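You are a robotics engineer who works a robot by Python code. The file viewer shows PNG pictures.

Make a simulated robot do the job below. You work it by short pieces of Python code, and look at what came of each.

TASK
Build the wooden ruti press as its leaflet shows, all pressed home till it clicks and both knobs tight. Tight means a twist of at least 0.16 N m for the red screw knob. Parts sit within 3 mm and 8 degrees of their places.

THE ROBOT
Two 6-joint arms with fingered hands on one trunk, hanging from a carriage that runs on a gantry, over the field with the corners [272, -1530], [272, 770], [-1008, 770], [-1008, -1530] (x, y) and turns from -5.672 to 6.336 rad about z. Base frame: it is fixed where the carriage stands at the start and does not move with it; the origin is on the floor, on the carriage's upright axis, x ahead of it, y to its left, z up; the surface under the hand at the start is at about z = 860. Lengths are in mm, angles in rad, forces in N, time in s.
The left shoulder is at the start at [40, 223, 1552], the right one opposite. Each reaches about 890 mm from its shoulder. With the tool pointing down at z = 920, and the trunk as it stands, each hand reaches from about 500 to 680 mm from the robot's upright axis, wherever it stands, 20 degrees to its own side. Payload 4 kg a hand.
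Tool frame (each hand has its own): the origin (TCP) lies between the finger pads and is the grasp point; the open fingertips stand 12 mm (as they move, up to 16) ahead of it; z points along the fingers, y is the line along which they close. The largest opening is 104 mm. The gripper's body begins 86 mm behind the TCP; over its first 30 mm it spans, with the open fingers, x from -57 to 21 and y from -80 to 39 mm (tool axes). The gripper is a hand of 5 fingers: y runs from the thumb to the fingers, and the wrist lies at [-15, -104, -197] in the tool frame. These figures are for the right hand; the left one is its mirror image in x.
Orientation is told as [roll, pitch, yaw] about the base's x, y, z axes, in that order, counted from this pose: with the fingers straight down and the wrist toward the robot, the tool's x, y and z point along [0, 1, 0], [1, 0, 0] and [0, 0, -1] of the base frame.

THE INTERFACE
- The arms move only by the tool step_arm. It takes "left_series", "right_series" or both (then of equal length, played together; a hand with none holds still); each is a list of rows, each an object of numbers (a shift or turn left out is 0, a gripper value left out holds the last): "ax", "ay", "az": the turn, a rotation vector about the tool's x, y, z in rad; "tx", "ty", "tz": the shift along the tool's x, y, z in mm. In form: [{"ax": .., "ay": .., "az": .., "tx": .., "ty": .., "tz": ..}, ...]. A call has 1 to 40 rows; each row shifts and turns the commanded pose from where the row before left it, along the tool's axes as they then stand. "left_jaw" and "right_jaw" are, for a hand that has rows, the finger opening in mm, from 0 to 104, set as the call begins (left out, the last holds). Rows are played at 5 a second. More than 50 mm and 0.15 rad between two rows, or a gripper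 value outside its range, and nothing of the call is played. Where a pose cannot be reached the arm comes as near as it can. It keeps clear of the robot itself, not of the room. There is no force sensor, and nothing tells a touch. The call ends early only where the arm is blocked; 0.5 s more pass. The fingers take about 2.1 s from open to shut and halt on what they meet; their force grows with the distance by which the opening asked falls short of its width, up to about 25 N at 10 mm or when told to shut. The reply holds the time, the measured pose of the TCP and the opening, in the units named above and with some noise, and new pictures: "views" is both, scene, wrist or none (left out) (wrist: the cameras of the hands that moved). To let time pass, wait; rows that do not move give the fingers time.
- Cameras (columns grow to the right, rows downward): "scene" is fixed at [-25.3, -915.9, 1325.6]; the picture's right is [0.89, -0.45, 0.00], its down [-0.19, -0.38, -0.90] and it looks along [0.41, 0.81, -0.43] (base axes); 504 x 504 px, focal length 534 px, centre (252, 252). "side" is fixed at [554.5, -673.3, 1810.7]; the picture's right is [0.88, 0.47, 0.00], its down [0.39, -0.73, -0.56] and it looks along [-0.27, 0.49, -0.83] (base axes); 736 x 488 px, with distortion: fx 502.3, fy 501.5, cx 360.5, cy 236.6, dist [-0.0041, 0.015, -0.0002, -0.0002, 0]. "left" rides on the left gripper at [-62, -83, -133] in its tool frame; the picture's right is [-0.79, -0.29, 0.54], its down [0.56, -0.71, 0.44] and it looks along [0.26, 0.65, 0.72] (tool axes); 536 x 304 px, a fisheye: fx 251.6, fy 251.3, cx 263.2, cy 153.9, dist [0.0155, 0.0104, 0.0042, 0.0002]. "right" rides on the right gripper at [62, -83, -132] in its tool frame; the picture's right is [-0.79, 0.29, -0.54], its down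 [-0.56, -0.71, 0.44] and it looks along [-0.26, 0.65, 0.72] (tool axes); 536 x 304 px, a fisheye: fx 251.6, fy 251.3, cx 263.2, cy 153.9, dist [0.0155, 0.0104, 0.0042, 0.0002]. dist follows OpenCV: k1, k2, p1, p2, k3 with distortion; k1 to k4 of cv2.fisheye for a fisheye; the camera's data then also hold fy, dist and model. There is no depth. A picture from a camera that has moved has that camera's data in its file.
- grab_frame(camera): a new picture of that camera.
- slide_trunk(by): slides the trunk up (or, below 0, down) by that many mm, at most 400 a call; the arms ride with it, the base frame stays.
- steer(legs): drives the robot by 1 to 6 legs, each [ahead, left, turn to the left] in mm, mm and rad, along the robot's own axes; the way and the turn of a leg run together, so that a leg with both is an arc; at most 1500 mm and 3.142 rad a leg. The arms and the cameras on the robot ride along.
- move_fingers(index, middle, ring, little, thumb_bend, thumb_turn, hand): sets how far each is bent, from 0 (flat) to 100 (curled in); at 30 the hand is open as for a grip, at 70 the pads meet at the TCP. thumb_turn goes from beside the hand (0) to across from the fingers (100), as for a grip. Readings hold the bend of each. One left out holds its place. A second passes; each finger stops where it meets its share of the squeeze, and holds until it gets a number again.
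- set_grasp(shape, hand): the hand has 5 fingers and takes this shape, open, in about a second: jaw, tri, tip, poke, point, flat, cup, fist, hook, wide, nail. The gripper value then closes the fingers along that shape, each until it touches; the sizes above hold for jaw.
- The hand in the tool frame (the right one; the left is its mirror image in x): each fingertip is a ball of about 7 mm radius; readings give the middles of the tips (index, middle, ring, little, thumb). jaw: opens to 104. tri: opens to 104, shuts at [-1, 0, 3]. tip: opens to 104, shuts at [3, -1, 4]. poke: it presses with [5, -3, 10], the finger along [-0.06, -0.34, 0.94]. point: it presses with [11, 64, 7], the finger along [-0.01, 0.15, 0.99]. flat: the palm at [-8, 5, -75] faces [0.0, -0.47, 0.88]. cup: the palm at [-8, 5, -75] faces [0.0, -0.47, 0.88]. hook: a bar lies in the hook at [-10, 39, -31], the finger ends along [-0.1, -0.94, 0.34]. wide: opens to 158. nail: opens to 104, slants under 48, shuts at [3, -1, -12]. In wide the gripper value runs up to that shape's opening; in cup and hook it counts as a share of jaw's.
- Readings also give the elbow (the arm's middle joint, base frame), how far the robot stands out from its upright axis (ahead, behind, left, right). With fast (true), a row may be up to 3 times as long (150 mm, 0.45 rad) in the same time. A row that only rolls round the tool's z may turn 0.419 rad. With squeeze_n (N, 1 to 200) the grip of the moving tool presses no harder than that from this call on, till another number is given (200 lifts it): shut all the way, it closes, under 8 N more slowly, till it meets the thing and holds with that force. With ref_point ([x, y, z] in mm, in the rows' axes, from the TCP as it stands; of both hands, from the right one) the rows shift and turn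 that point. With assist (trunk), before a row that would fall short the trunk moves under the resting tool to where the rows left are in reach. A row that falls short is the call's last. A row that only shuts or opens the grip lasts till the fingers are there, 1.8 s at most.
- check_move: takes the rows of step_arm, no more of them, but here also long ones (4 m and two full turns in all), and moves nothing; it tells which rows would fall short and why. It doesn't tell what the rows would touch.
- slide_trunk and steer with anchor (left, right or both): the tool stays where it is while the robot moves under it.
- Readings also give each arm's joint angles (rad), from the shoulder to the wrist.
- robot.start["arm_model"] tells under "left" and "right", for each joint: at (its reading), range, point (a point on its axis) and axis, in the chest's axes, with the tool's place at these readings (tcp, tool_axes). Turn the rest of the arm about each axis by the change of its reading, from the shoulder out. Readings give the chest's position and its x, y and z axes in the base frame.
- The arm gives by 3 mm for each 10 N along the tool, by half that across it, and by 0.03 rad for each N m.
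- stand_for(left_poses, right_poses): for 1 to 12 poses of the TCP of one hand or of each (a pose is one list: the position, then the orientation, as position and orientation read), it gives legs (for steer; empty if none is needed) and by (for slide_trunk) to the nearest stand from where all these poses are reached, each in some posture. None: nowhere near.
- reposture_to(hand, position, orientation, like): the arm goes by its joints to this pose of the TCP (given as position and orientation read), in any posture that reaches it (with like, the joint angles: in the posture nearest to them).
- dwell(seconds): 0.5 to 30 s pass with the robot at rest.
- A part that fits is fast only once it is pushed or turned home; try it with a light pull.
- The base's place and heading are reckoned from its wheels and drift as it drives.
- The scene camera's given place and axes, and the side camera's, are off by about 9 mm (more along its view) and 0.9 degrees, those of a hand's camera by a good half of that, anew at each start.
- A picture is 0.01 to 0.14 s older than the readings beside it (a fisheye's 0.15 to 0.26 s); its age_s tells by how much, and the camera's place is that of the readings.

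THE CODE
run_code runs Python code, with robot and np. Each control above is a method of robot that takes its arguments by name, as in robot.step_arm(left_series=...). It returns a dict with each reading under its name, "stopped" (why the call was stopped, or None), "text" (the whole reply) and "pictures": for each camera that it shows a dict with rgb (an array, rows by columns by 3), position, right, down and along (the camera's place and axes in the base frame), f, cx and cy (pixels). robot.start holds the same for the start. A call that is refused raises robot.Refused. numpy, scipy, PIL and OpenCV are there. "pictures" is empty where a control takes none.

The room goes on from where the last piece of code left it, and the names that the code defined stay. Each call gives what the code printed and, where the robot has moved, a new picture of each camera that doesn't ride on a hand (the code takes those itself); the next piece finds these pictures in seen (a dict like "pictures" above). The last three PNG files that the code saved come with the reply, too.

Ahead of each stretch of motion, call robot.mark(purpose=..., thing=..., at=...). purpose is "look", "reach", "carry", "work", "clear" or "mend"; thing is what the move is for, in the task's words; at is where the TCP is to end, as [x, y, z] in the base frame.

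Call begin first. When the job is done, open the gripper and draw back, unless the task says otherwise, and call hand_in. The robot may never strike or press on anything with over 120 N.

Request:
begin()

```text
The code runs in /workdir/runs/start0.
clock: 0.0
left_position: [592.2, 424.5, 1088.4]
left_orientation: [0.0, 0.001, 0.0]
left_gripper_width: 103.5
left_shape: jaw
left_bend: [30.0, 30.0, 30.0, 30.0, 30.0, 98.0]
left_fingertips: [[-11.2, 57.8, 3.0], [10.4, 58.5, 3.0], [30.7, 59.2, 0.4], [54.9, 55.5, -17.9], [-0.6, -58.7, 1.9]]
left_joint angles: [0.37, 0.361, 0.0, 1.363, 0.391, -1.101, -0.082]
left_elbow: [185.8, 344.1, 1266.4]
right_position: [433.9, -365.0, 1087.0]
right_orientation: [0.0, -0.001, -0.001]
right_gripper_width: 103.7
right_shape: jaw
right_bend: [30.0, 30.0, 30.0, 30.0, 30.0, 98.0]
right_fingertips: [[11.1, 57.9, 2.2], [-10.0, 58.8, 4.1], [-30.8, 59.1, 0.3], [-55.2, 54.9, -18.3], [-0.1, -59.1, 2.9]]
right_joint angles: [-0.175, 0.41, 0.0, 2.007, 0.3, -1.162, 0.183]
right_elbow: [14.9, -361.9, 1236.8]
trunk travel left (down, up): [-725.0, 75.0]
robot x, y, heading: [-1.4, -0.4, -0.002]
stands out: [668.0, 94.0, 487.0, 428.0]
chest position: [-2.1, 0.8, 1551.9]
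chest axes: [[1.0, 0.0, 0.0], [0.0, 1.0, 0.0], [0.0, 0.0, 1.0]]
at 0 s; pictures: scene, side
```

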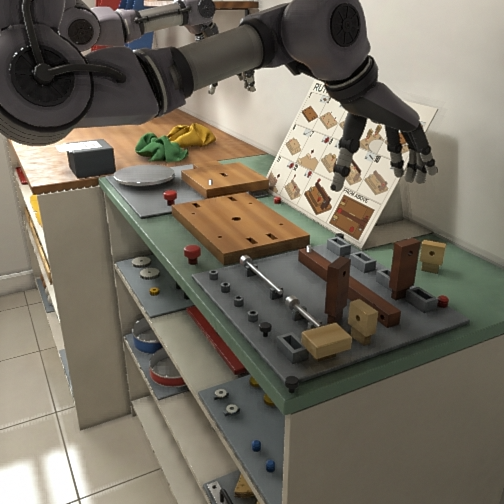

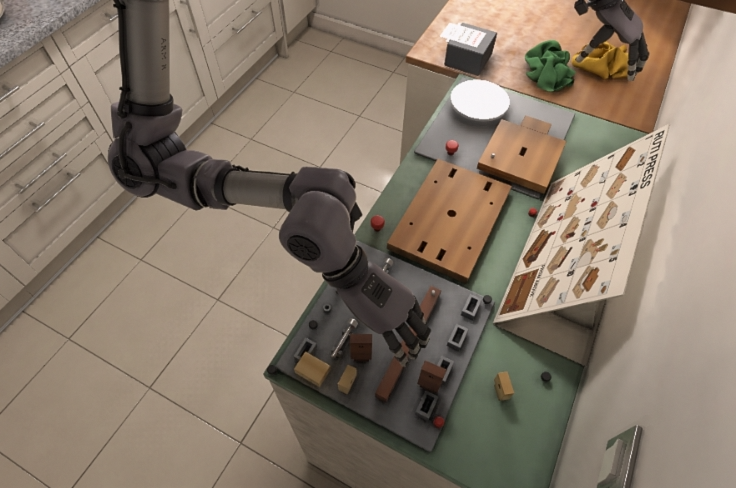

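```python
import cv2, os, json
from PIL import Image
print(os.getcwd())
print({k:(v if k not in('pictures','text') else '..') for k,v in robot.start.items()})
P={}
for c in ['scene','side','left','right']:
    r=robot.grab_frame(camera=c)
    p=r['pictures'][c]; P[c]=p
    print(c,{k:v for k,v in p.items() if k!='rgb'}, p['rgb'].shape)
def save(name,img,s=1,crop=None):
    if crop: img=img[crop[1]:crop[3],crop[0]:crop[2]]
    if s!=1: img=cv2.resize(img,None,fx=s,fy=s,interpolation=cv2.INTER_CUBIC)
    Image.fromarray(img).save(name)
save('l.png',P['left']['rgb'],2); save('r.png',P['right']['rgb'],2)
save('s.png',P['side']['rgb'],5,(480,110,690,340))
```

```text
/workdir/runs/start0
{'stopped': None, 'text': '..', 'clock': 0.0, 'left_position': [592.2, 424.5, 1088.4], 'left_orientation': [0.0, 0.001, 0.0], 'left_gripper_width': 103.5, 'left_shape': 'jaw', 'left_bend': [30.0, 30.0, 30.0, 30.0, 30.0, 98.0], 'left_fingertips': [[-11.2, 57.8, 3.0], [10.4, 58.5, 3.0], [30.7, 59.2, 0.4], [54.9, 55.5, -17.9], [-0.6, -58.7, 1.9]], 'left_joint angles': [0.37, 0.361, 0.0, 1.363, 0.391, -1.101, -0.082], 'left_elbow': [185.8, 344.1, 1266.4], 'right_position': [433.9, -365.0, 1087.0], 'right_orientation': [0.0, -0.001, -0.001], 'right_gripper_width': 103.7, 'right_shape': 'jaw', 'right_bend': [30.0, 30.0, 30.0, 30.0, 30.0, 98.0], 'right_fingertips': [[11.1, 57.9, 2.2], [-10.0, 58.8, 4.1], [-30.8, 59.1, 0.3], [-55.2, 54.9, -18.3], [-0.1, -59.1, 2.9]], 'right_joint angles': [-0.175, 0.41, 0.0, 2.007, 0.3, -1.162, 0.183], 'right_elbow': [14.9, -361.9, 1236.8], 'trunk travel left (down, up)': [-725.0, 75.0], 'robot x, y, heading': [-1.4, -0.4, -0.002], 'stands out': [668.0, 94.0, 487.0, 428.0], 'chest position': [-2.1, 0.8, 1551.9], 'chest axes': [[1.0, 0.0, 0.0], [0.0, 1.0, 0.0], [0.0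, 0.0, 1.0]], 'pictures': '..', 'arm_model': {'left': {'at': [0.36984, 0.36059, 0.0, 1.36275, 0.39043, -1.1013, -0.08168], 'range': [[-1.15192, 2.96706], [-0.40143, 2.56563], [0.0, 0.0], [0.03491, 2.51327], [-2.86234, 2.86234], [-2.00713, 2.00713], [-3.00197, 3.00197]], 'point': [[40.0, 152.4, 0.0], [40.0, 223.0, 0.0], [74.9, 259.4, -90.1], [184.6, 344.4, -289.3], [285.9, 362.0, -300.2], [488.1, 439.7, -266.9], [521.2, 439.7, -310.8]], 'axis': [[0.0, -1.0, 0.0], [0.9324, 0.0, 0.3614], [0.0, 0.0, 0.0], [0.1275, -0.9357, -0.3289], [-0.9821, -0.0728, -0.1735], [0.0652, -0.9967, 0.0491], [-0.6017, 0.0, 0.7987]], 'slides': [False, False, False, False, False, False, False], 'tcp': [592.5, 424.7, -464.1], 'tool_axes': [[-0.0001, 1.0, 0.0], [1.0, 0.0001, -0.0001], [-0.0001, 0.0, -1.0]]}, 'right': {'at': [-0.17401, 0.40963, 0.0, 2.00695, 0.30072, -1.16152, 0.18396], 'range': [[-1.15192, 2.96706], [-0.40143, 2.56563], [0.0, 0.0], [0.03491, 2.51327], [-2.86234, 2.86234], [-2.00713, 2.00713], [-3.00197, 3.00197]], 'point': [[40.0, -152.3, 0.0], [40.0, -223.0, 0.0], [23.6, -264.1, -93.2], [15.2, -360.0, -316.1], [118.3, -354.3, -320.9], [329.0, -380.5, -266.8], [362.1, -380.5, -310.7]], 'axis': [[0.0, -1.0, 0.0], [-0.9849, 0.0, 0.1731], [0.0, 0.0, 0.0], [0.0689, -0.9173, 0.3923], [0.9598, 0.1683, 0.2248], [0.1465, -0.983, 0.1104], [0.6016, 0.0, -0.7988]], 'slides': [False, False, False, False, False, False, False], 'tcp': [433.4, -365.5, -464.1], 'tool_axes': [[-0.0004, 1.0, -0.0003], [1.0, 0.0004, -0.0002], [-0.0002, -0.0003, -1.0]]}}}
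scene {'position': array([ -25.3, -915.9, 1325.6]), 'right': array([ 0.8937, -0.4486,  0.    ]), 'down': array([-0.1924, -0.3832, -0.9034]), 'along': array([ 0.4053,  0.8074, -0.4288]), 'f': 534.3, 'cx': 252.0, 'cy': 252.0, 'age_s': 0.088} (504, 504, 3)
side {'position': array([ 554.5, -673.3, 1810.7]), 'right': array([0.8808, 0.4735, 0.    ]), 'down': array([ 0.3923, -0.7297, -0.56  ]), 'along': array([-0.2652,  0.4932, -0.8285]), 'f': 502.3, 'cx': 360.5, 'cy': 236.6, 'fy': 501.5, 'dist': array([-0.0041,  0.015 , -0.0002, -0.0002,  0.    ]), 'model': 'radial', 'age_s': 0.073} (488, 736, 3)
left {'position': array([ 509.6,  363.8, 1220.1]), 'right': array([-0.2894, -0.789 , -0.5419]), 'down': array([-0.7062,  0.5582, -0.4356]), 'along': array([ 0.6461,  0.2567, -0.7188]), 'f': 251.6, 'cx': 263.2, 'cy': 153.9, 'fy': 251.3, 'dist': array([0.0155, 0.0104, 0.0042, 0.0002]), 'model': 'fisheye', 'age_s': 0.191} (304, 536, 3)
right {'position': array([ 350.4, -303.2, 1219.3]), 'right': array([ 0.2905, -0.7881,  0.5428]), 'down': array([-0.7052, -0.5597, -0.4352]), 'along': array([ 0.6468, -0.2564, -0.7184]), 'f': 251.6, 'cx': 263.2, 'cy': 153.9, 'fy': 251.3, 'dist': array([0.0155, 0.0104, 0.0042, 0.0002]), 'model': 'fisheye', 'age_s': 0.182} (304, 536, 3)
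at 0 s; pictures: l.png, r.png, s.png
```

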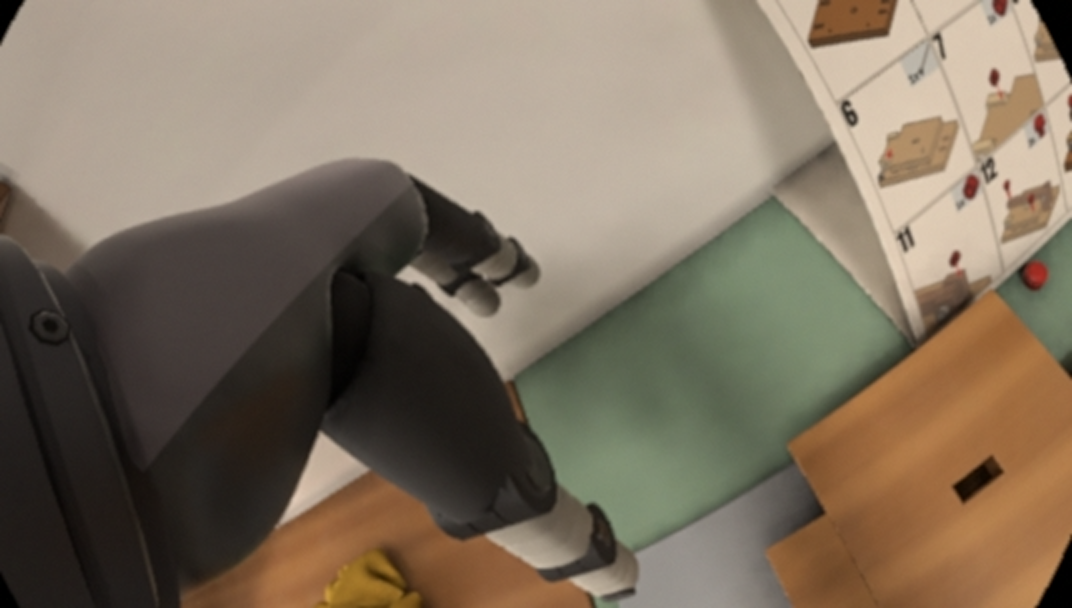

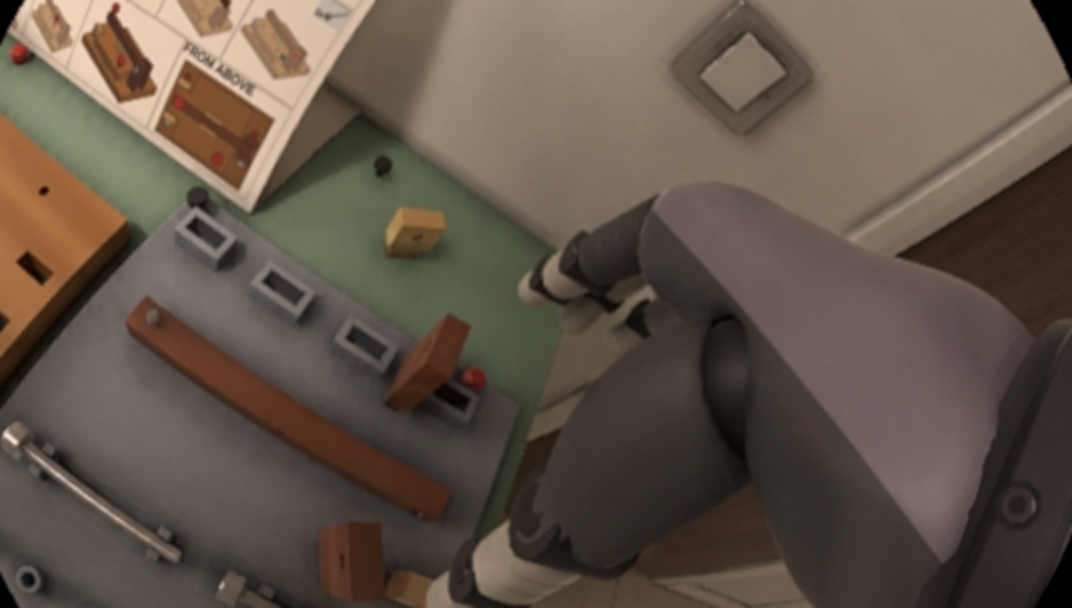

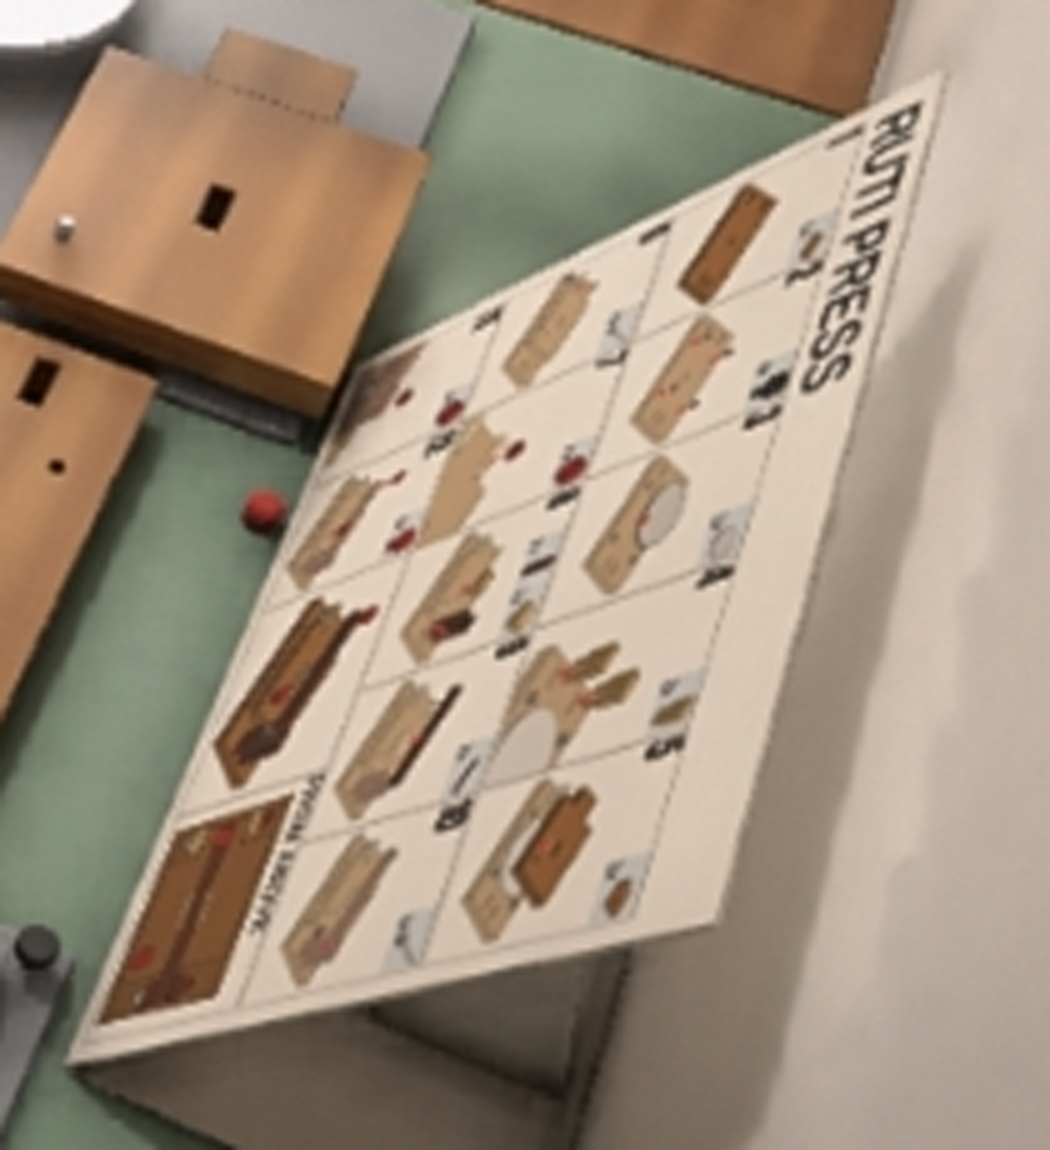

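```python
def avg(c,n=8):
    acc=None
    for i in range(n):
        p=robot.grab_frame(camera=c)['pictures'][c]
        acc=p['rgb'].astype(np.float32) if acc is None else acc+p['rgb']
    p=dict(p); p['rgb']=np.clip(acc/n+0.5,0,255).astype(np.uint8)
    return p
A0={c:avg(c) for c in ['scene','side','left','right']}
save('a.png',A0['scene']['rgb'],6,(260,70,450,260))
save('b.png',A0['scene']['rgb'],4,(170,210,480,410))
save('c.png',A0['side']['rgb'],4,(255,230,570,470))
print(robot.grab_frame(camera='scene')['text'])
```

```text
taken
at 0 s; pictures: a.png, b.png, c.png
```

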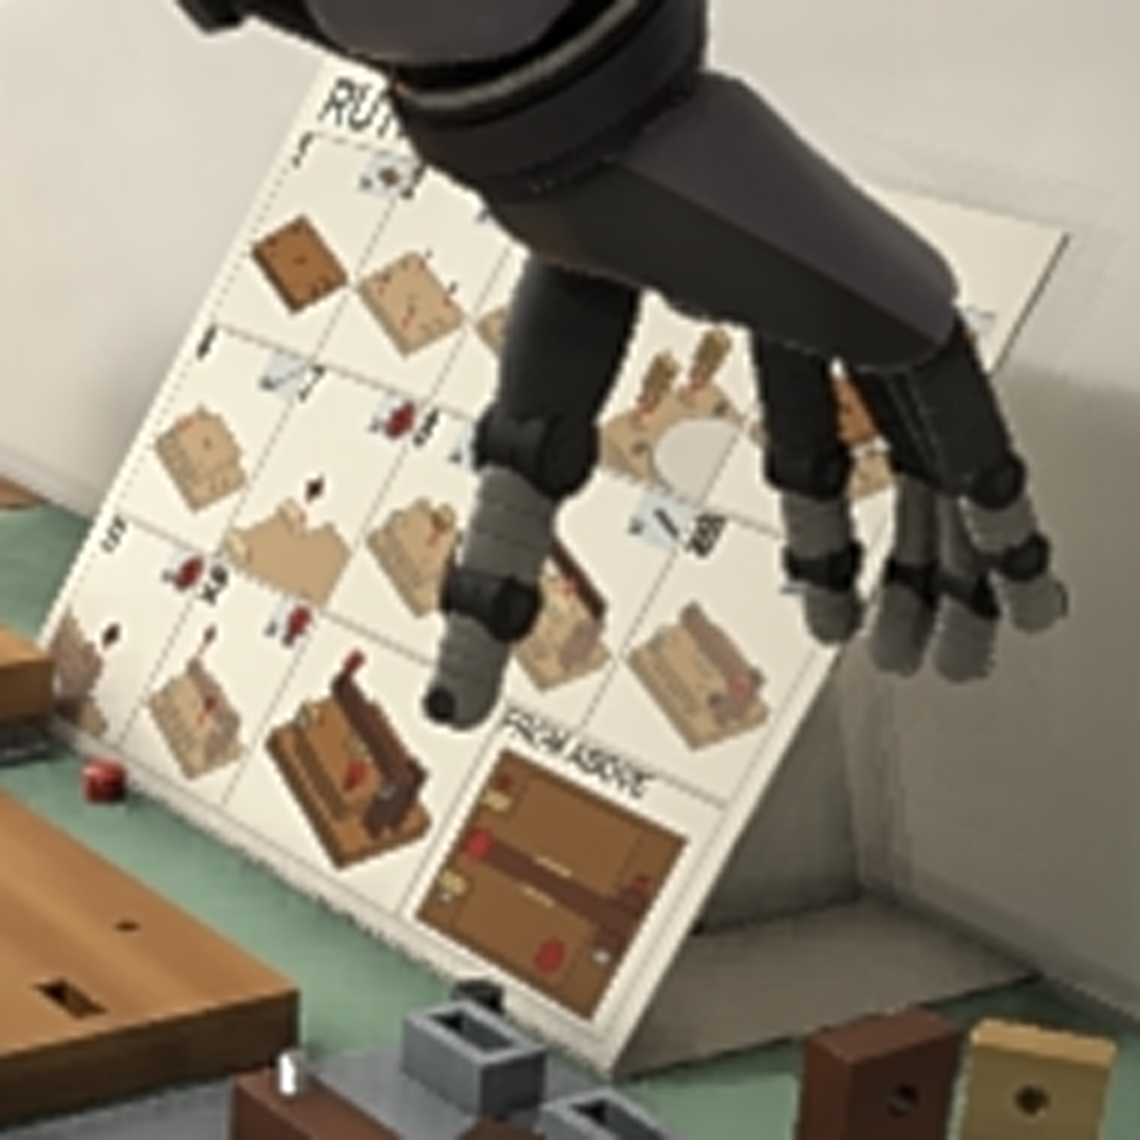

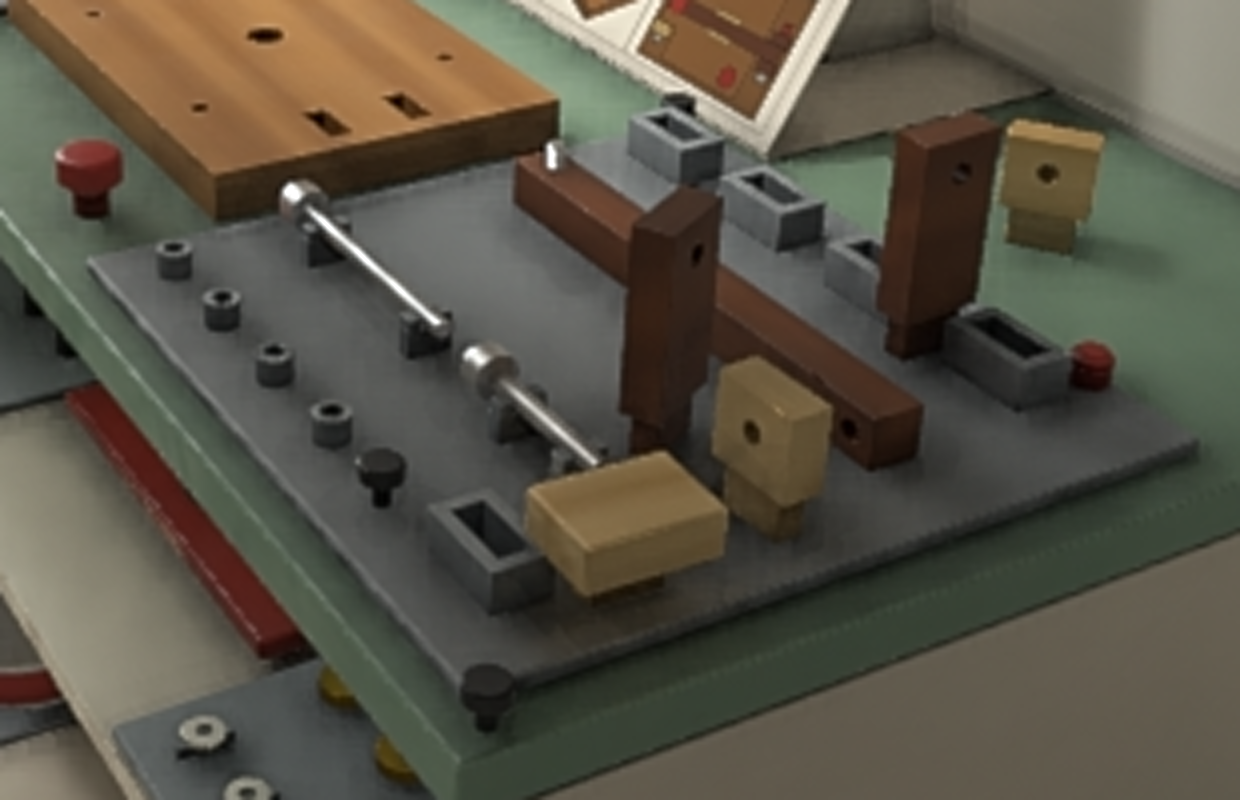

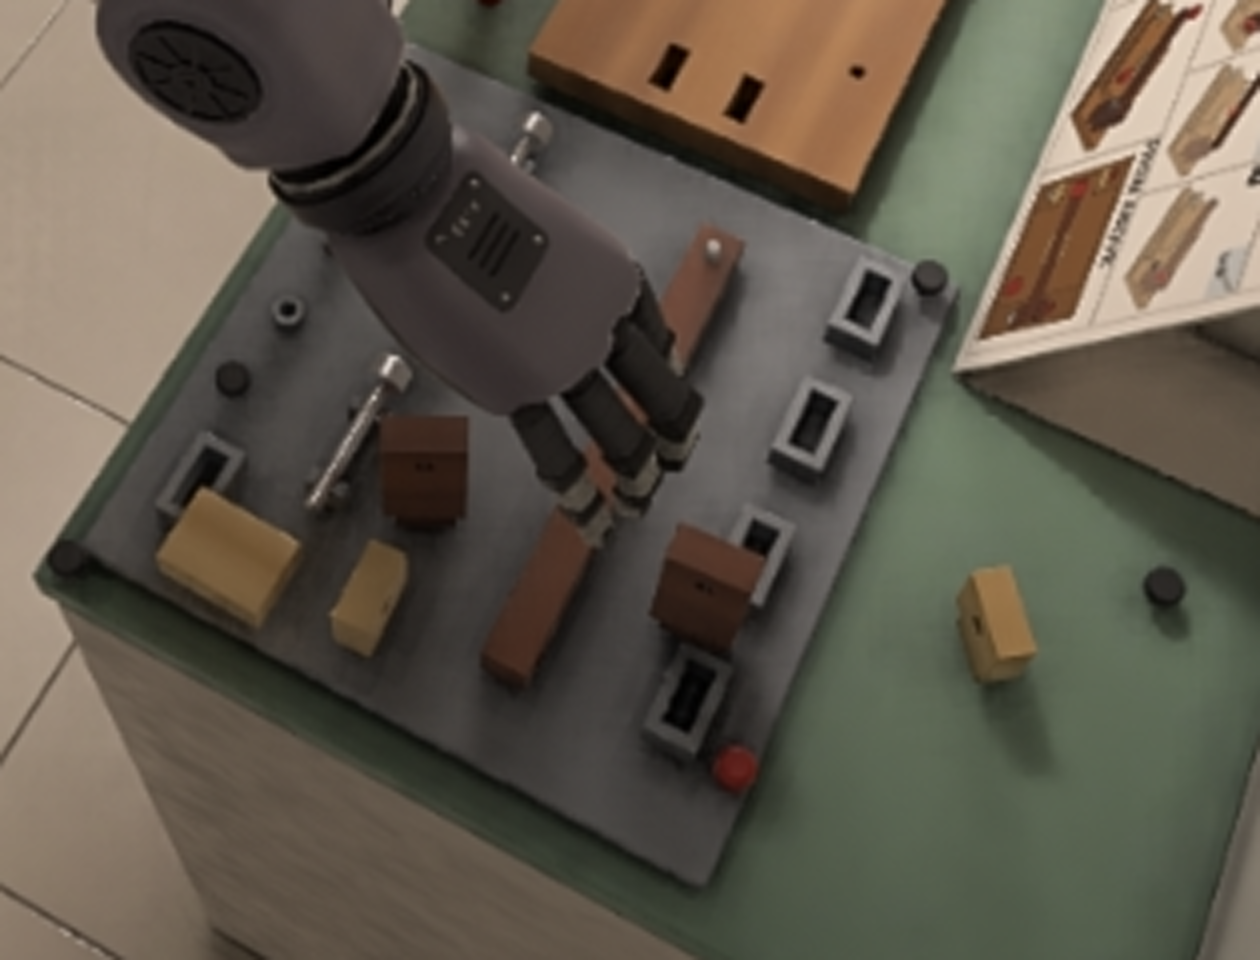

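```python
from scipy.spatial.transform import Rotation as Rot
from scipy.optimize import least_squares
np.set_printoptions(precision=3,suppress=True,linewidth=150)
def camR(p):
    R=np.array([p['right'],p['down'],p['along']],float).T
    u,s,vt=np.linalg.svd(R); return u@vt
def proj(p,X):
    X=np.asarray(X,float); q=(X-p['position'])@camR(p)
    fx=p['f']; fy=p.get('fy',fx); m=p.get('model')
    if m=='fisheye':
        r=np.hypot(q[...,0],q[...,1]); th=np.arctan2(r,q[...,2]); k=p['dist']
        td=th*(1+k[0]*th**2+k[1]*th**4+k[2]*th**6+k[3]*th**8)
        x=td*q[...,0]/np.maximum(r,1e-9); y=td*q[...,1]/np.maximum(r,1e-9)
    else:
        x=q[...,0]/q[...,2]; y=q[...,1]/q[...,2]
        if m=='radial':
            k1,k2,p1,p2,k3=p['dist']; r2=x*x+y*y; g=1+k1*r2+k2*r2*r2+k3*r2**3
            x,y=x*g+2*p1*x*y+p2*(r2+2*x*x), y*g+p1*(r2+2*y*y)+2*p2*x*y
    return np.stack([fx*x+p['cx'],fy*y+p['cy']],-1)
def ray(p,uv):
    fx=p['f']; fy=p.get('fy',fx); m=p.get('model')
    x=(uv[0]-p['cx'])/fx; y=(uv[1]-p['cy'])/fy
    if m=='fisheye':
        td=np.hypot(x,y); th=td; k=p['dist']
        for i in range(20): th=td/(1+k[0]*th**2+k[1]*th**4+k[2]*th**6+k[3]*th**8)
        d=np.array([np.sin(th)*x/max(td,1e-9),np.sin(th)*y/max(td,1e-9),np.cos(th)])
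    else:
        if m=='radial':
            k1,k2,p1,p2,k3=p['dist']; x0,y0=x,y
            for i in range(10):
                r2=x*x+y*y; g=1+k1*r2+k2*r2*r2+k3*r2**3
                x,y=(x0-2*p1*x*y-p2*(r2+2*x*x))/g,(y0-p1*(r2+2*y*y)-2*p2*x*y)/g
        d=np.array([x,y,1.]); d/=np.linalg.norm(d)
    return camR(p)@d
def onz(p,uv,z):
    d=ray(p,uv); return p['position']+d*(z-p['position'][2])/d[2]
def tri(obs):
    A=np.zeros((3,3)); b=np.zeros(3)
    for p,uv in obs:
        d=ray(p,uv); M=np.eye(3)-np.outer(d,d); A+=M; b+=M@p['position']
    X=np.linalg.solve(A,b)
    return X,[np.round(proj(p,X)-uv,1) for p,uv in obs]
def warp(p,O,U,V,w,h,s=1):
    # plane picture: pixel (i,j) -> O+U*i/s+V*j/s
    i,j=np.meshgrid(np.arange(int(w*s)),np.arange(int(h*s)))
    X=np.asarray(O,float)+i[...,None]/s*np.asarray(U,float)+j[...,None]/s*np.asarray(V,float)
    uv=proj(p,X).astype(np.float32)
    return cv2.remap(p['rgb'],uv[...,0],uv[...,1],cv2.INTER_CUBIC)
def zoom(name,p,crop,s,grid=10,marks=None):
    img=p['rgb'] if isinstance(p,dict) else p
    x0,y0,x1,y1=crop
    im=cv2.resize(np.ascontiguousarray(img[y0:y1,x0:x1]),None,fx=s,fy=s,interpolation=cv2.INTER_CUBIC)
    if grid:
        for x in range((x0//grid+1)*grid,x1,grid):
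            X=int((x-x0+0.5)*s); cv2.line(im,(X,0),(X,6),(255,255,0),1)
            if (x//grid)%2==0: cv2.putText(im,str(x),(X-12,18),0,0.4,(255,255,0),1)
        for y in range((y0//grid+1)*grid,y1,grid):
            Y=int((y-y0+0.5)*s); cv2.line(im,(0,Y),(6,Y),(255,255,0),1)
            if (y//grid)%2==0: cv2.putText(im,str(y),(8,Y+4),0,0.4,(255,255,0),1)
    if marks is not None:
        for m in marks:
            cv2.drawMarker(im,(int(round((m[0]-x0+0.5)*s-0.5)),int(round((m[1]-y0+0.5)*s-0.5))),(0,255,255),cv2.MARKER_CROSS,9,1)
    if name: Image.fromarray(im).save(name)
    return im
zoom('a.png',A0['scene'],(100,140,330,280),6)
zoom('b.png',A0['side'],(360,70,590,290),5)
zoom('c.png',A0['left'],(340,0,536,304),4)
```

```text
at 0 s; pictures: a.png, b.png, c.png
```

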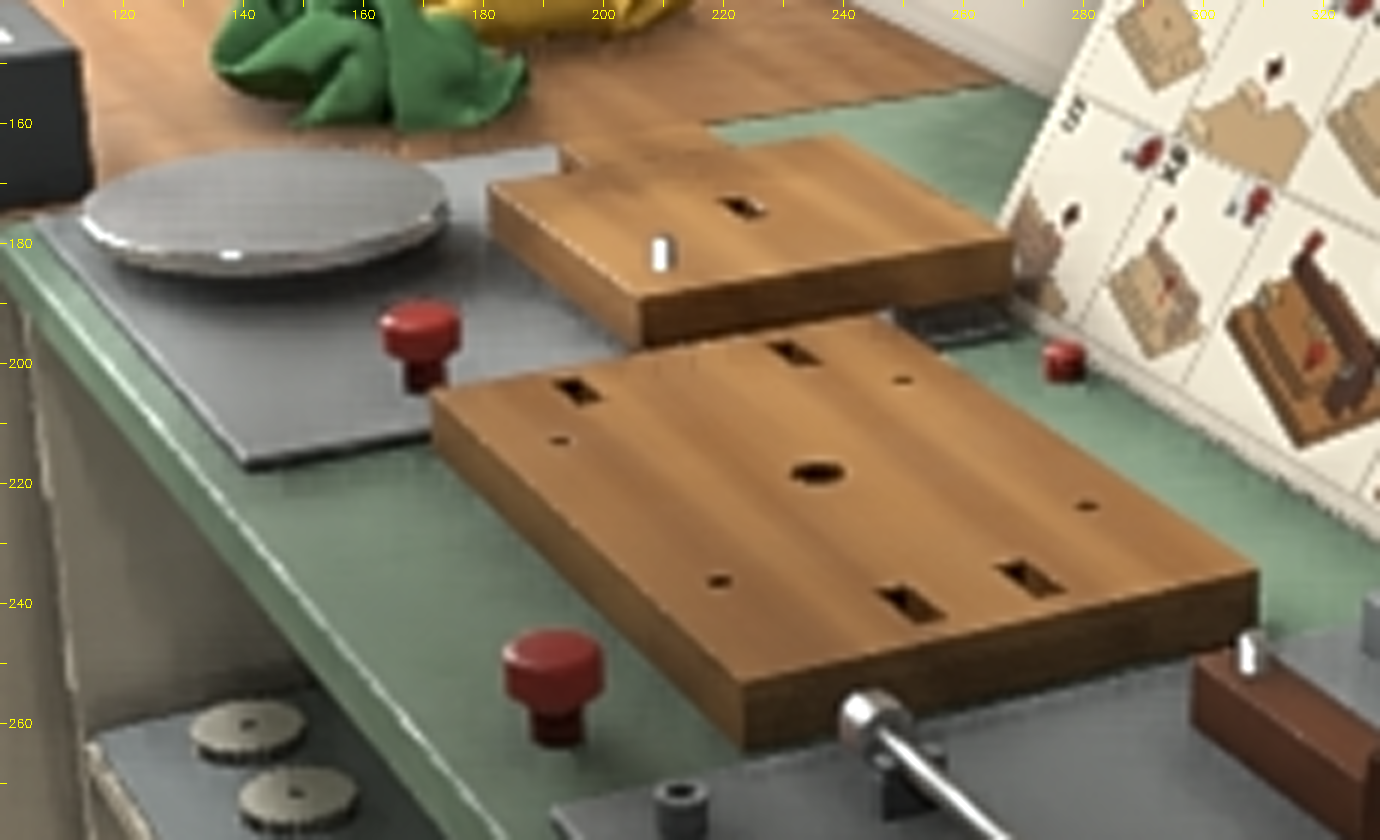

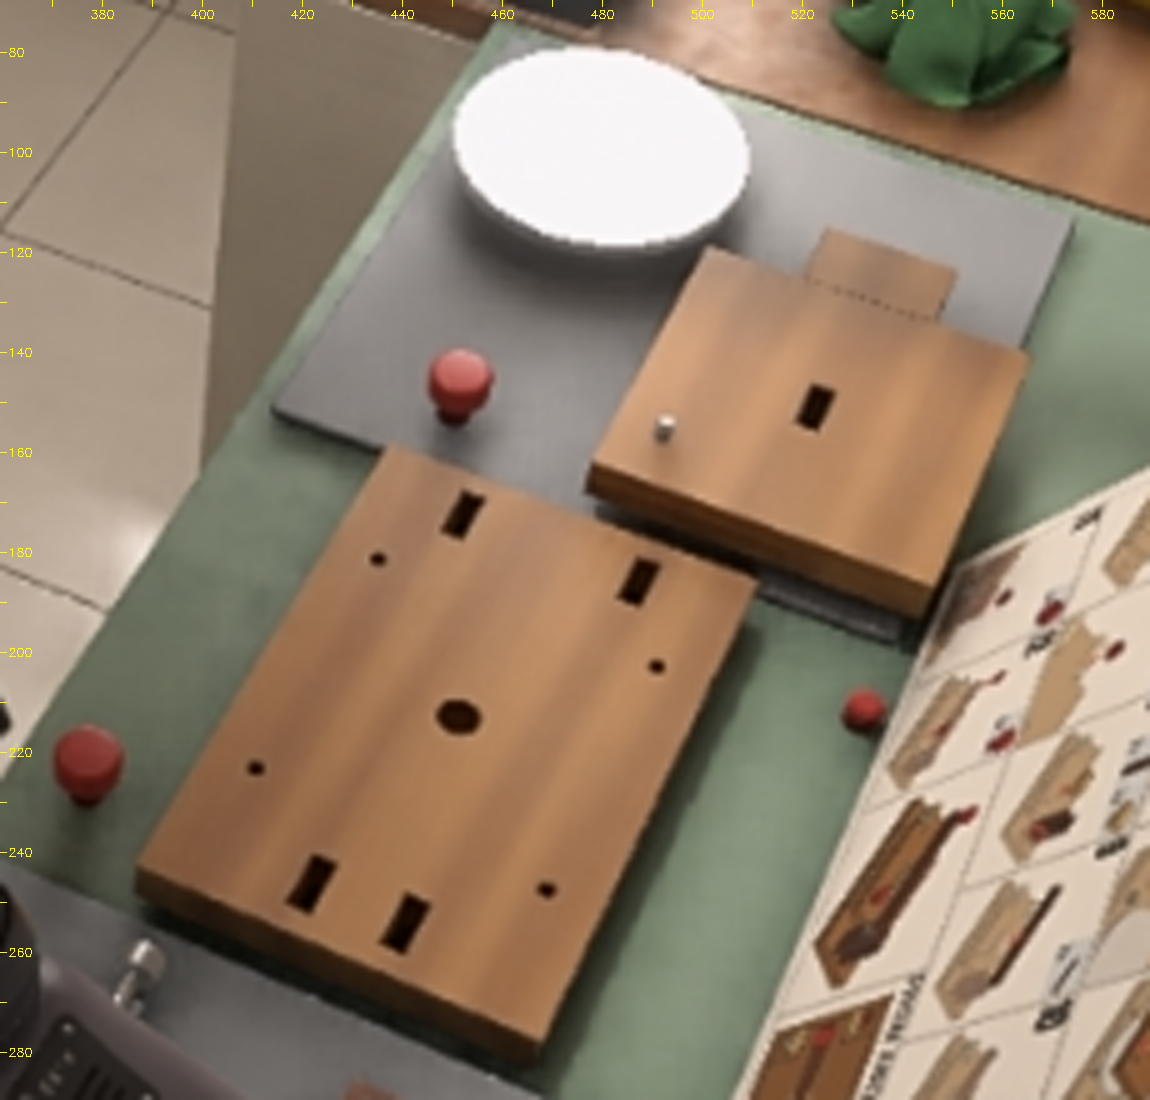

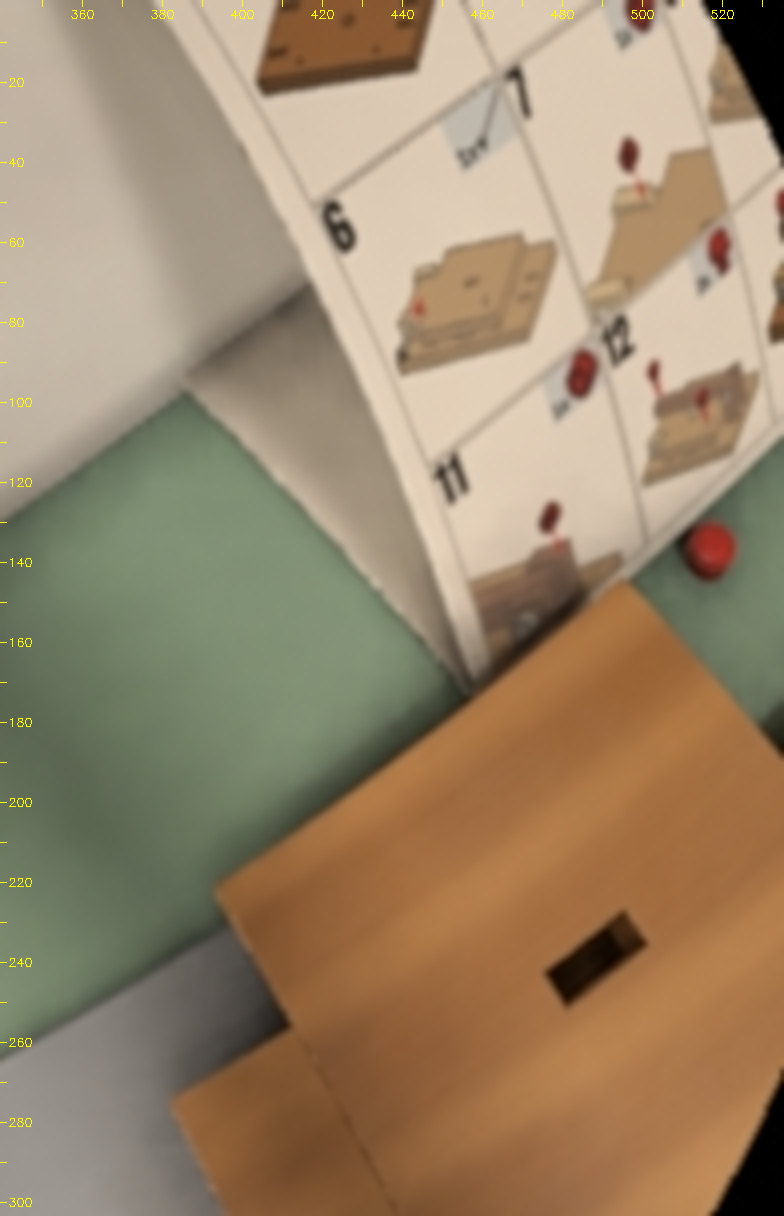

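```python
sc,sd,L0,R0=A0['scene'],A0['side'],A0['left'],A0['right']
def uvz(x,y,crop0,s): return np.array([crop0[0]+(x+0.5)/s-0.5, crop0[1]+(y+0.5)/s-0.5])
TR=tri([(sd,uvz(720,920,(480,110),5)),(sc,uvz(1070,232,(260,70),6))]);print(TR)
BR=tri([(sd,uvz(68,1062,(480,110),5)),(sc,uvz(608,1078,(260,70),6)),(R0,(124,106))]);print(BR)
# base board corners + holes
ps={'c1':((745,683),(138,868)),'c2':((1258,568),(542,1040)),'c3':((430,395),(388,445)),
    'h0':((818,472),(458,717)),'h1':((720,581),(256,768)),'h2':((1087,506),(546,889)),'h3':((559,441),(378,559)),'h4':((903,380),(657,666)),
    'm1':((910,604),(312,884)),'m2':((1030,579),(405,924)),'m3':((577,391),(463,514)),'m4':((793,353),(639,581)),
    't1':((640,297),(590,460)),'t2':((1012,236),(932,586)),'t3':((490,187),(710,246)),'t4':((836,135),(1029,352)),'tm':((743,207),(815,407))}
for k,(a,b) in ps.items():
    print(k,tri([(sc,uvz(*a,(100,140),6)),(sd,uvz(*b,(360,70),5))]))
TL=onz(sd,uvz(943,73,(480,110),5),TR[0][2]); BL=onz(sd,uvz(350,365,(480,110),5),BR[0][2]); print(TL,BL)
```

```text
(array([ 733.311, -175.709, 1141.336]), [array([-0.8, -2.5]), array([1.9, 0.9])])
(array([ 581.929, -174.68 ,  879.659]), [array([-3.3, -1.9]), array([-0.5,  3.8]), array([ 3.4, -6.4])])
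c1 (array([ 321.085, -120.795,  909.151]), [array([2. , 1.3]), array([-0.7, -1.9])])
c2 (array([ 505.183, -117.07 ,  909.114]), [array([2.3, 1.3]), array([-0.7, -2.4])])
c3 (array([317.465, 157.305, 908.722]), [array([1.7, 1.2]), array([-0.7, -1.8])])
h0 (array([411.141,  18.988, 910.778]), [array([1.9, 1.3]), array([-0.7, -2. ])])
h1 (array([343.731, -49.593, 910.197]), [array([1.8, 1.2]), array([-0.6, -1.8])])
h2 (array([479.822, -48.265, 910.377]), [array([1.9, 1.2]), array([-0.7, -2. ])])
h3 (array([342.118,  87.726, 910.17 ]), [array([2. , 1.3]), array([-0.8, -2. ])])
h4 (array([479.454,  89.649, 909.993]), [array([1.9, 1.2]), array([-0.8, -2.1])])
m1 (array([390.486, -93.09 , 909.953]), [array([2.1, 1.3]), array([-0.7, -2. ])])
m2 (array([433.636, -92.926, 910.049]), [array([2. , 1.2]), array([-0.7, -2.1])])
m3 (array([366.457, 132.768, 910.002]), [array([1.9, 1.3]), array([-0.8, -2. ])])
m4 (array([454.552, 133.054, 910.545]), [array([2. , 1.3]), array([-0.8, -2.1])])
t1 (array([410.206, 177.872, 926.349]), [array([1.7, 1.2]), array([-0.7, -1.8])])
t2 (array([574.979, 180.688, 925.898]), [array([2. , 1.3]), array([-0.9, -2.4])])
t3 (array([410.749, 347.326, 923.957]), [array([1.7, 1.2]), array([-0.8, -1.9])])
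t4 (array([574.146, 347.425, 926.12 ]), [array([1.5, 1. ]), array([-0.7, -1.9])])
tm (array([492.417, 262.956, 926.554]), [array([2.1, 1.4]), array([-0.9, -2.4])])
[ 731.741  227.693 1141.336] [583.966 235.881 879.659]
at 0 s; pictures: none, as the robot has not moved
```

```python
def leaf(p,s=2.8,d=(0,0,0)):
    O=np.array([732,228,1141.])+d; U=np.array([0,-1,0.]); V=np.array([582-733,0,880-1141.]); n=np.linalg.norm(V); V/=n
    return warp(p,O-15*U-15*V,U,V,440,n+35,s)
for n,p in (('a',sd),('b',sc)):
    Image.fromarray(leaf(p)).save(n+'.png')
l=leaf(L0); r=leaf(R0); l[:,620:]=r[:,620:]
Image.fromarray(l).save('c.png')
```

```text
at 0 s; pictures: a.png, b.png, c.png
```

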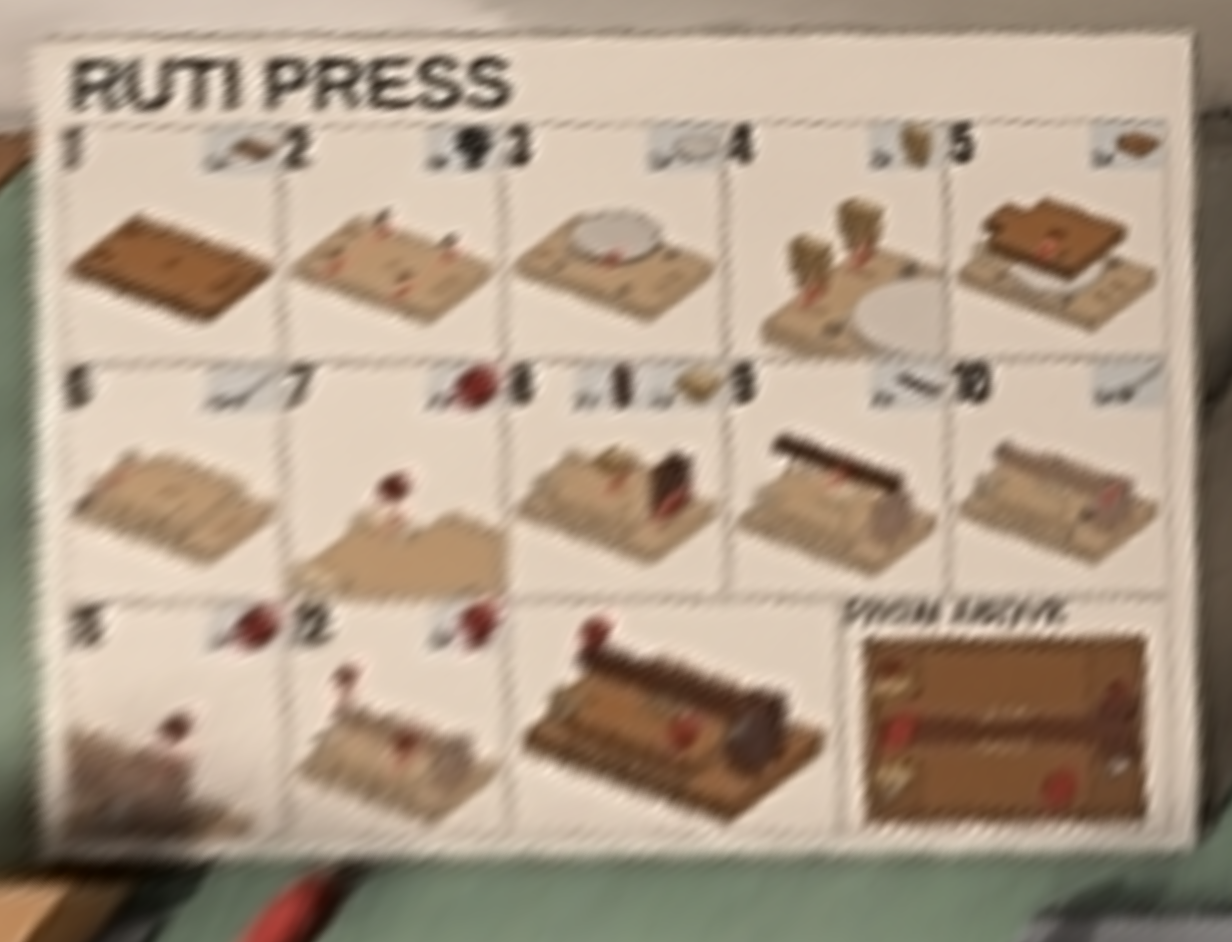

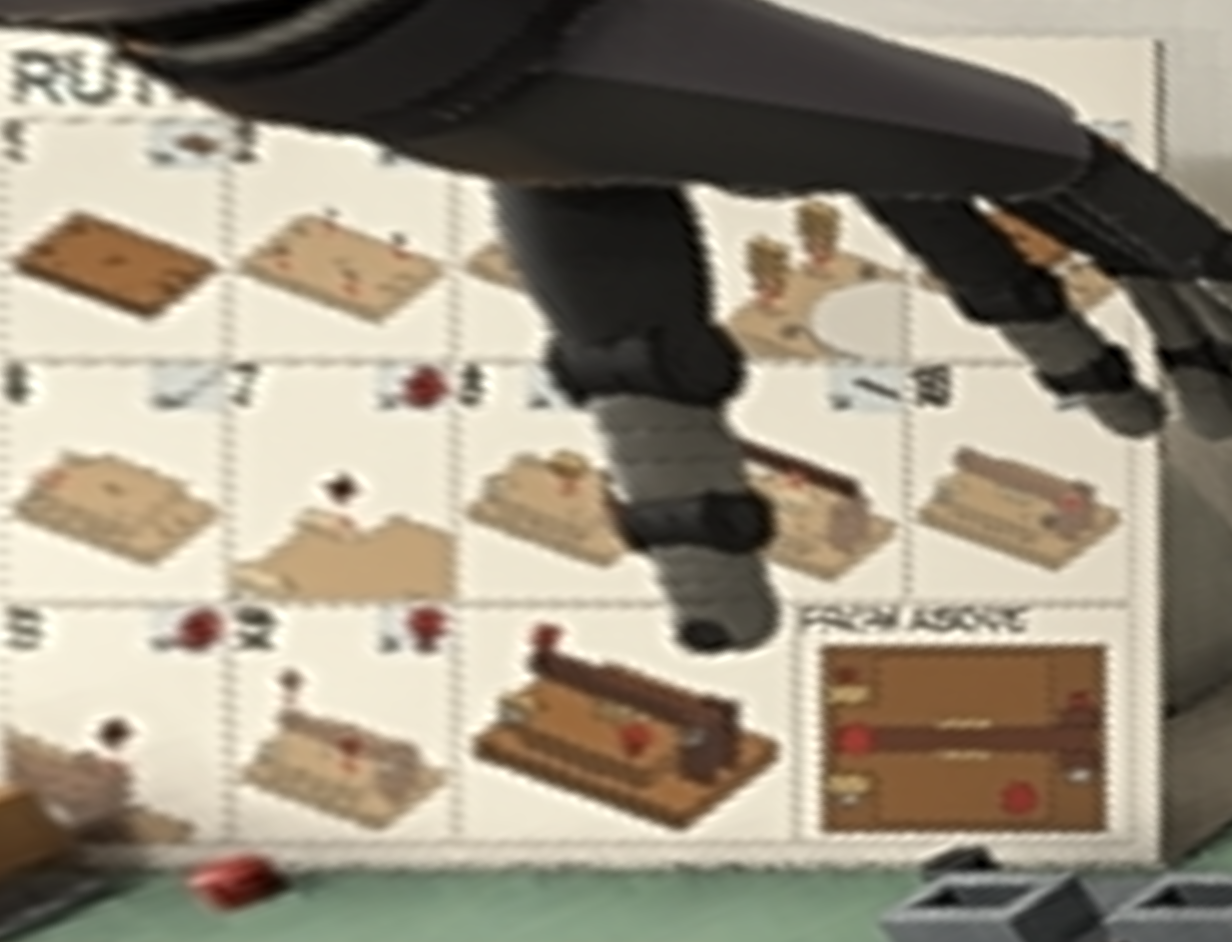

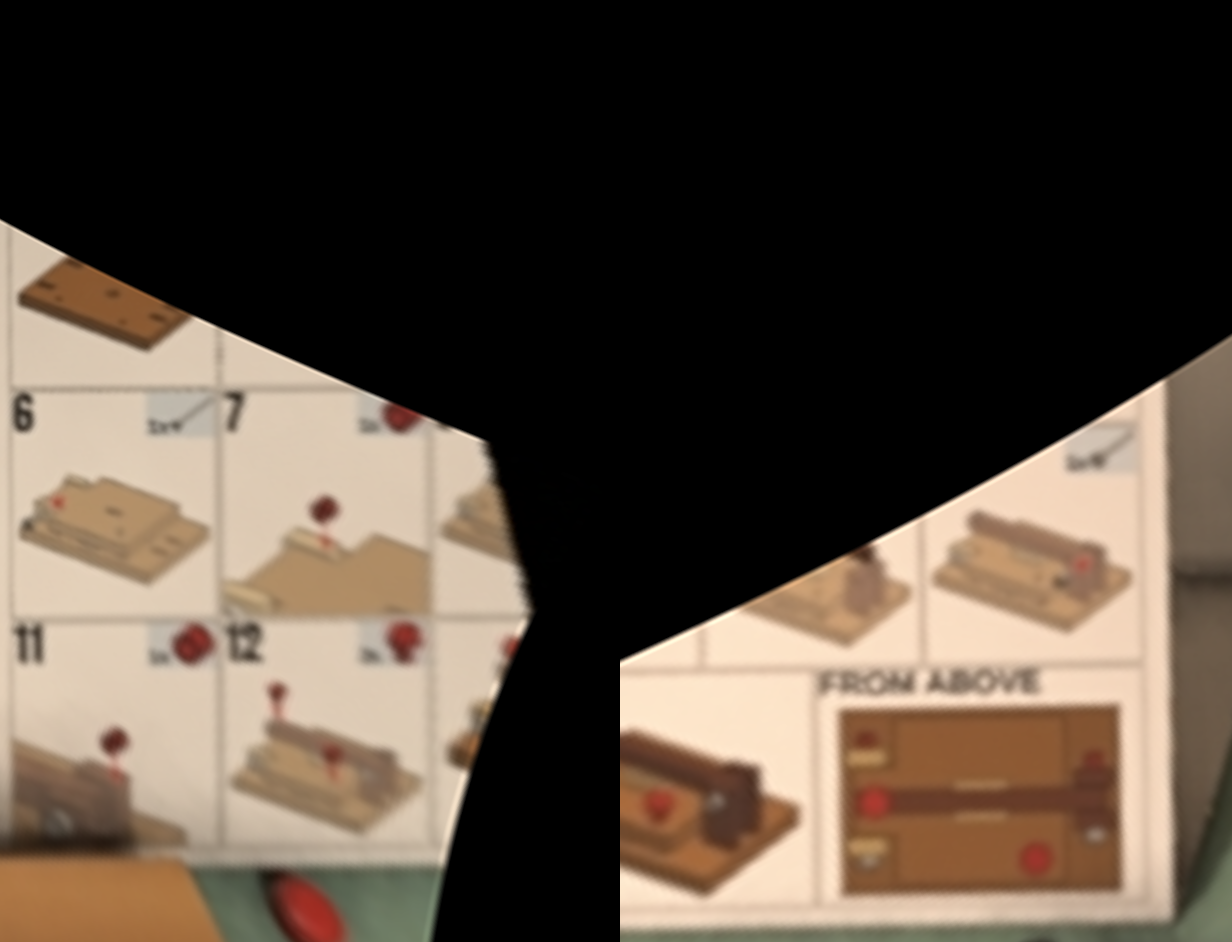

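```python
AM=robot.start['arm_model']
R00=np.array([[0,1,0],[1,0,0],[0,0,-1.]]).T
def Rrpy(o): return Rot.from_euler('xyz',o).as_matrix()@R00
def rpyR(R): return Rot.from_matrix(R@R00.T).as_euler('xyz')
def rod(a,t):
    K=np.array([[0,-a[2],a[1]],[a[2],0,-a[0]],[-a[1],a[0],0]]); return np.eye(3)+np.sin(t)*K+(1-np.cos(t))*K@K
JJ=[0,1,3,4,5,6]
KM={}
for h in AM:
    m=AM[h]; KM[h]=dict(at=np.array(m['at']),ax=np.array([np.array(a)/max(np.linalg.norm(a),1e-9) for a in m['axis']]),pt=np.array(m['point']),tcp=np.array(m['tcp']),R=np.array(m['tool_axes']).T,rng=np.array(m['range']))
def fk(h,q,full=False):
    m=KM[h]; R=np.eye(3); t=np.zeros(3); axs=[]; pts=[]
    for j in JJ:
        axs.append(R@m['ax'][j]); pts.append(R@m['pt'][j]+t)
        Rj=rod(m['ax'][j],q[j]-m['at'][j]); t=t+R@(m['pt'][j]-Rj@m['pt'][j]); R=R@Rj
    p=R@m['tcp']+t; Rt=R@m['R']
    return (p,Rt,np.array(axs),np.array(pts)) if full else (p,Rt)
def ik(h,p,R,q0,chest,it=60):
    m=KM[h]; q=np.array(q0,float); p=np.asarray(p,float)-chest
    for i in range(it):
        pp,RR,ax,pt=fk(h,q,True)
        e=np.r_[p-pp,200*Rot.from_matrix(R@RR.T).as_rotvec()]
        if np.linalg.norm(e)<0.2: break
        J=np.vstack([np.cross(ax,pp-pt).T,200*ax.T])
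        dq=np.linalg.solve(J.T@J+30*np.eye(6),J.T@e); dq*=min(1,0.4/np.abs(dq).max())
        q[JJ]=np.clip(q[JJ]+dq,m['rng'][JJ,0]+0.02,m['rng'][JJ,1]-0.02)
    return q,np.linalg.norm(e)
for cz in (1552,1450,1350,1627):
  print('chest z',cz)
  for y in (350,150,0,-150,-350,-500):
    s='y=%5d '%y
    for x in (250,330,410,490,570,650):
        ok=[]
        for yaw in range(-90,151,15):
            q,e=ik('right',[x,y,900],Rrpy([0,0,np.radians(yaw)]),KM['right']['at'],np.array([0,0,cz]),40)
            ok.append('#' if e<1 else ('0' if yaw==0 else '.'))
        s+=''.join(ok)+' | '
    print(s)
```

```text
chest z 1552
y=  350 ......0.......... | ......0.......... | ......0.......... | ......0.......... | ......0.......... | ......0.......... | 
y=  150 ......0.......... | ......0.......... | ......0.......... | ......0.......... | ......0.......... | ......0.......... | 
y=    0 ......0.......... | ......0.......... | ......0....####.. | ......0..####.... | ......0##........ | ......0.......... | 
y= -150 ......########### | ....############# | ..############### | #############.... | ...#######....... | ......0.......... | 
y= -350 ################# | ################# | ###############.. | ###########...... | ..#######........ | ......0.......... | 
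y= -500 ################# | #############.... | ##########....... | ########......... | ......0.......... | ......0.......... | 
chest z 1450
y=  350 ......0.......... | ......0.......... | ......0.......... | ......0.......... | ......0.......... | ......0.......... | 
y=  150 ......0.......... | ......0.......... | ......0.......... | ......0.......... | ......0.......... | ......0.......... | 
y=    0 ......0.......... | ......0.......... | ......0.......... | ......0....#####. | ......0..####.... | ......0##........ | 
y= -150 ......0.######... | ......0.######... | ......0########.. | .....############ | #############.... | ...#######....... | 
y= -350 ###############.. | ###############.. | ###############.. | ###############.. | ###########...... | ..#######........ | 
y= -500 ################. | ###############.. | ##############... | ###########...... | #########........ | ......0.......... | 
chest z 1350
y=  350 ......0.......... | ......0.......... | ......0.......... | ......0.......... | ......0.......... | ......0.......... | 
y=  150 ......0.......... | ......0.......... | ......0.......... | ......0.......... | ......0.......... | ......0.......... | 
y=    0 ......0.......... | ......0.......... | ......0.......... | ......0.......... | ......0....####.. | ......0..###..... | 
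y= -150 ......0..###..... | ......0..###..... | ......0.#####.... | ......0######.... | .....##########.. | .###########..... | 
y= -350 ########....####. | ###############.. | ##############... | ##############... | ##############... | ###########...... | 
y= -500 ##....0......#### | #####.0...#####.. | ##############... | #############.... | ##########....... | .#######......... | 
chest z 1627
y=  350 ......0.......... | ......0.......... | ......0.......... | ......0.......... | ......0.......... | ......0.......... | 
y=  150 ......0.......... | ......0.......... | ......0.......... | ......0.......... | ......0.......... | ......0.......... | 
y=    0 ......#....####.. | ......0...#####.. | .....###.###..... | ......0.......... | ......0.......... | ......0.......... | 
y= -150 .################ | ################# | .############.... | ....######....... | ......0.......... | ......0.......... | 
y= -350 ################# | ##############... | ###########...... | ...#####......... | ......0.......... | ......0.......... | 
y= -500 ##########....... | #########........ | .######.......... | ......0.......... | ......0.......... | ......0.......... |
at 0 s; pictures: none, as the robot has not moved
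```

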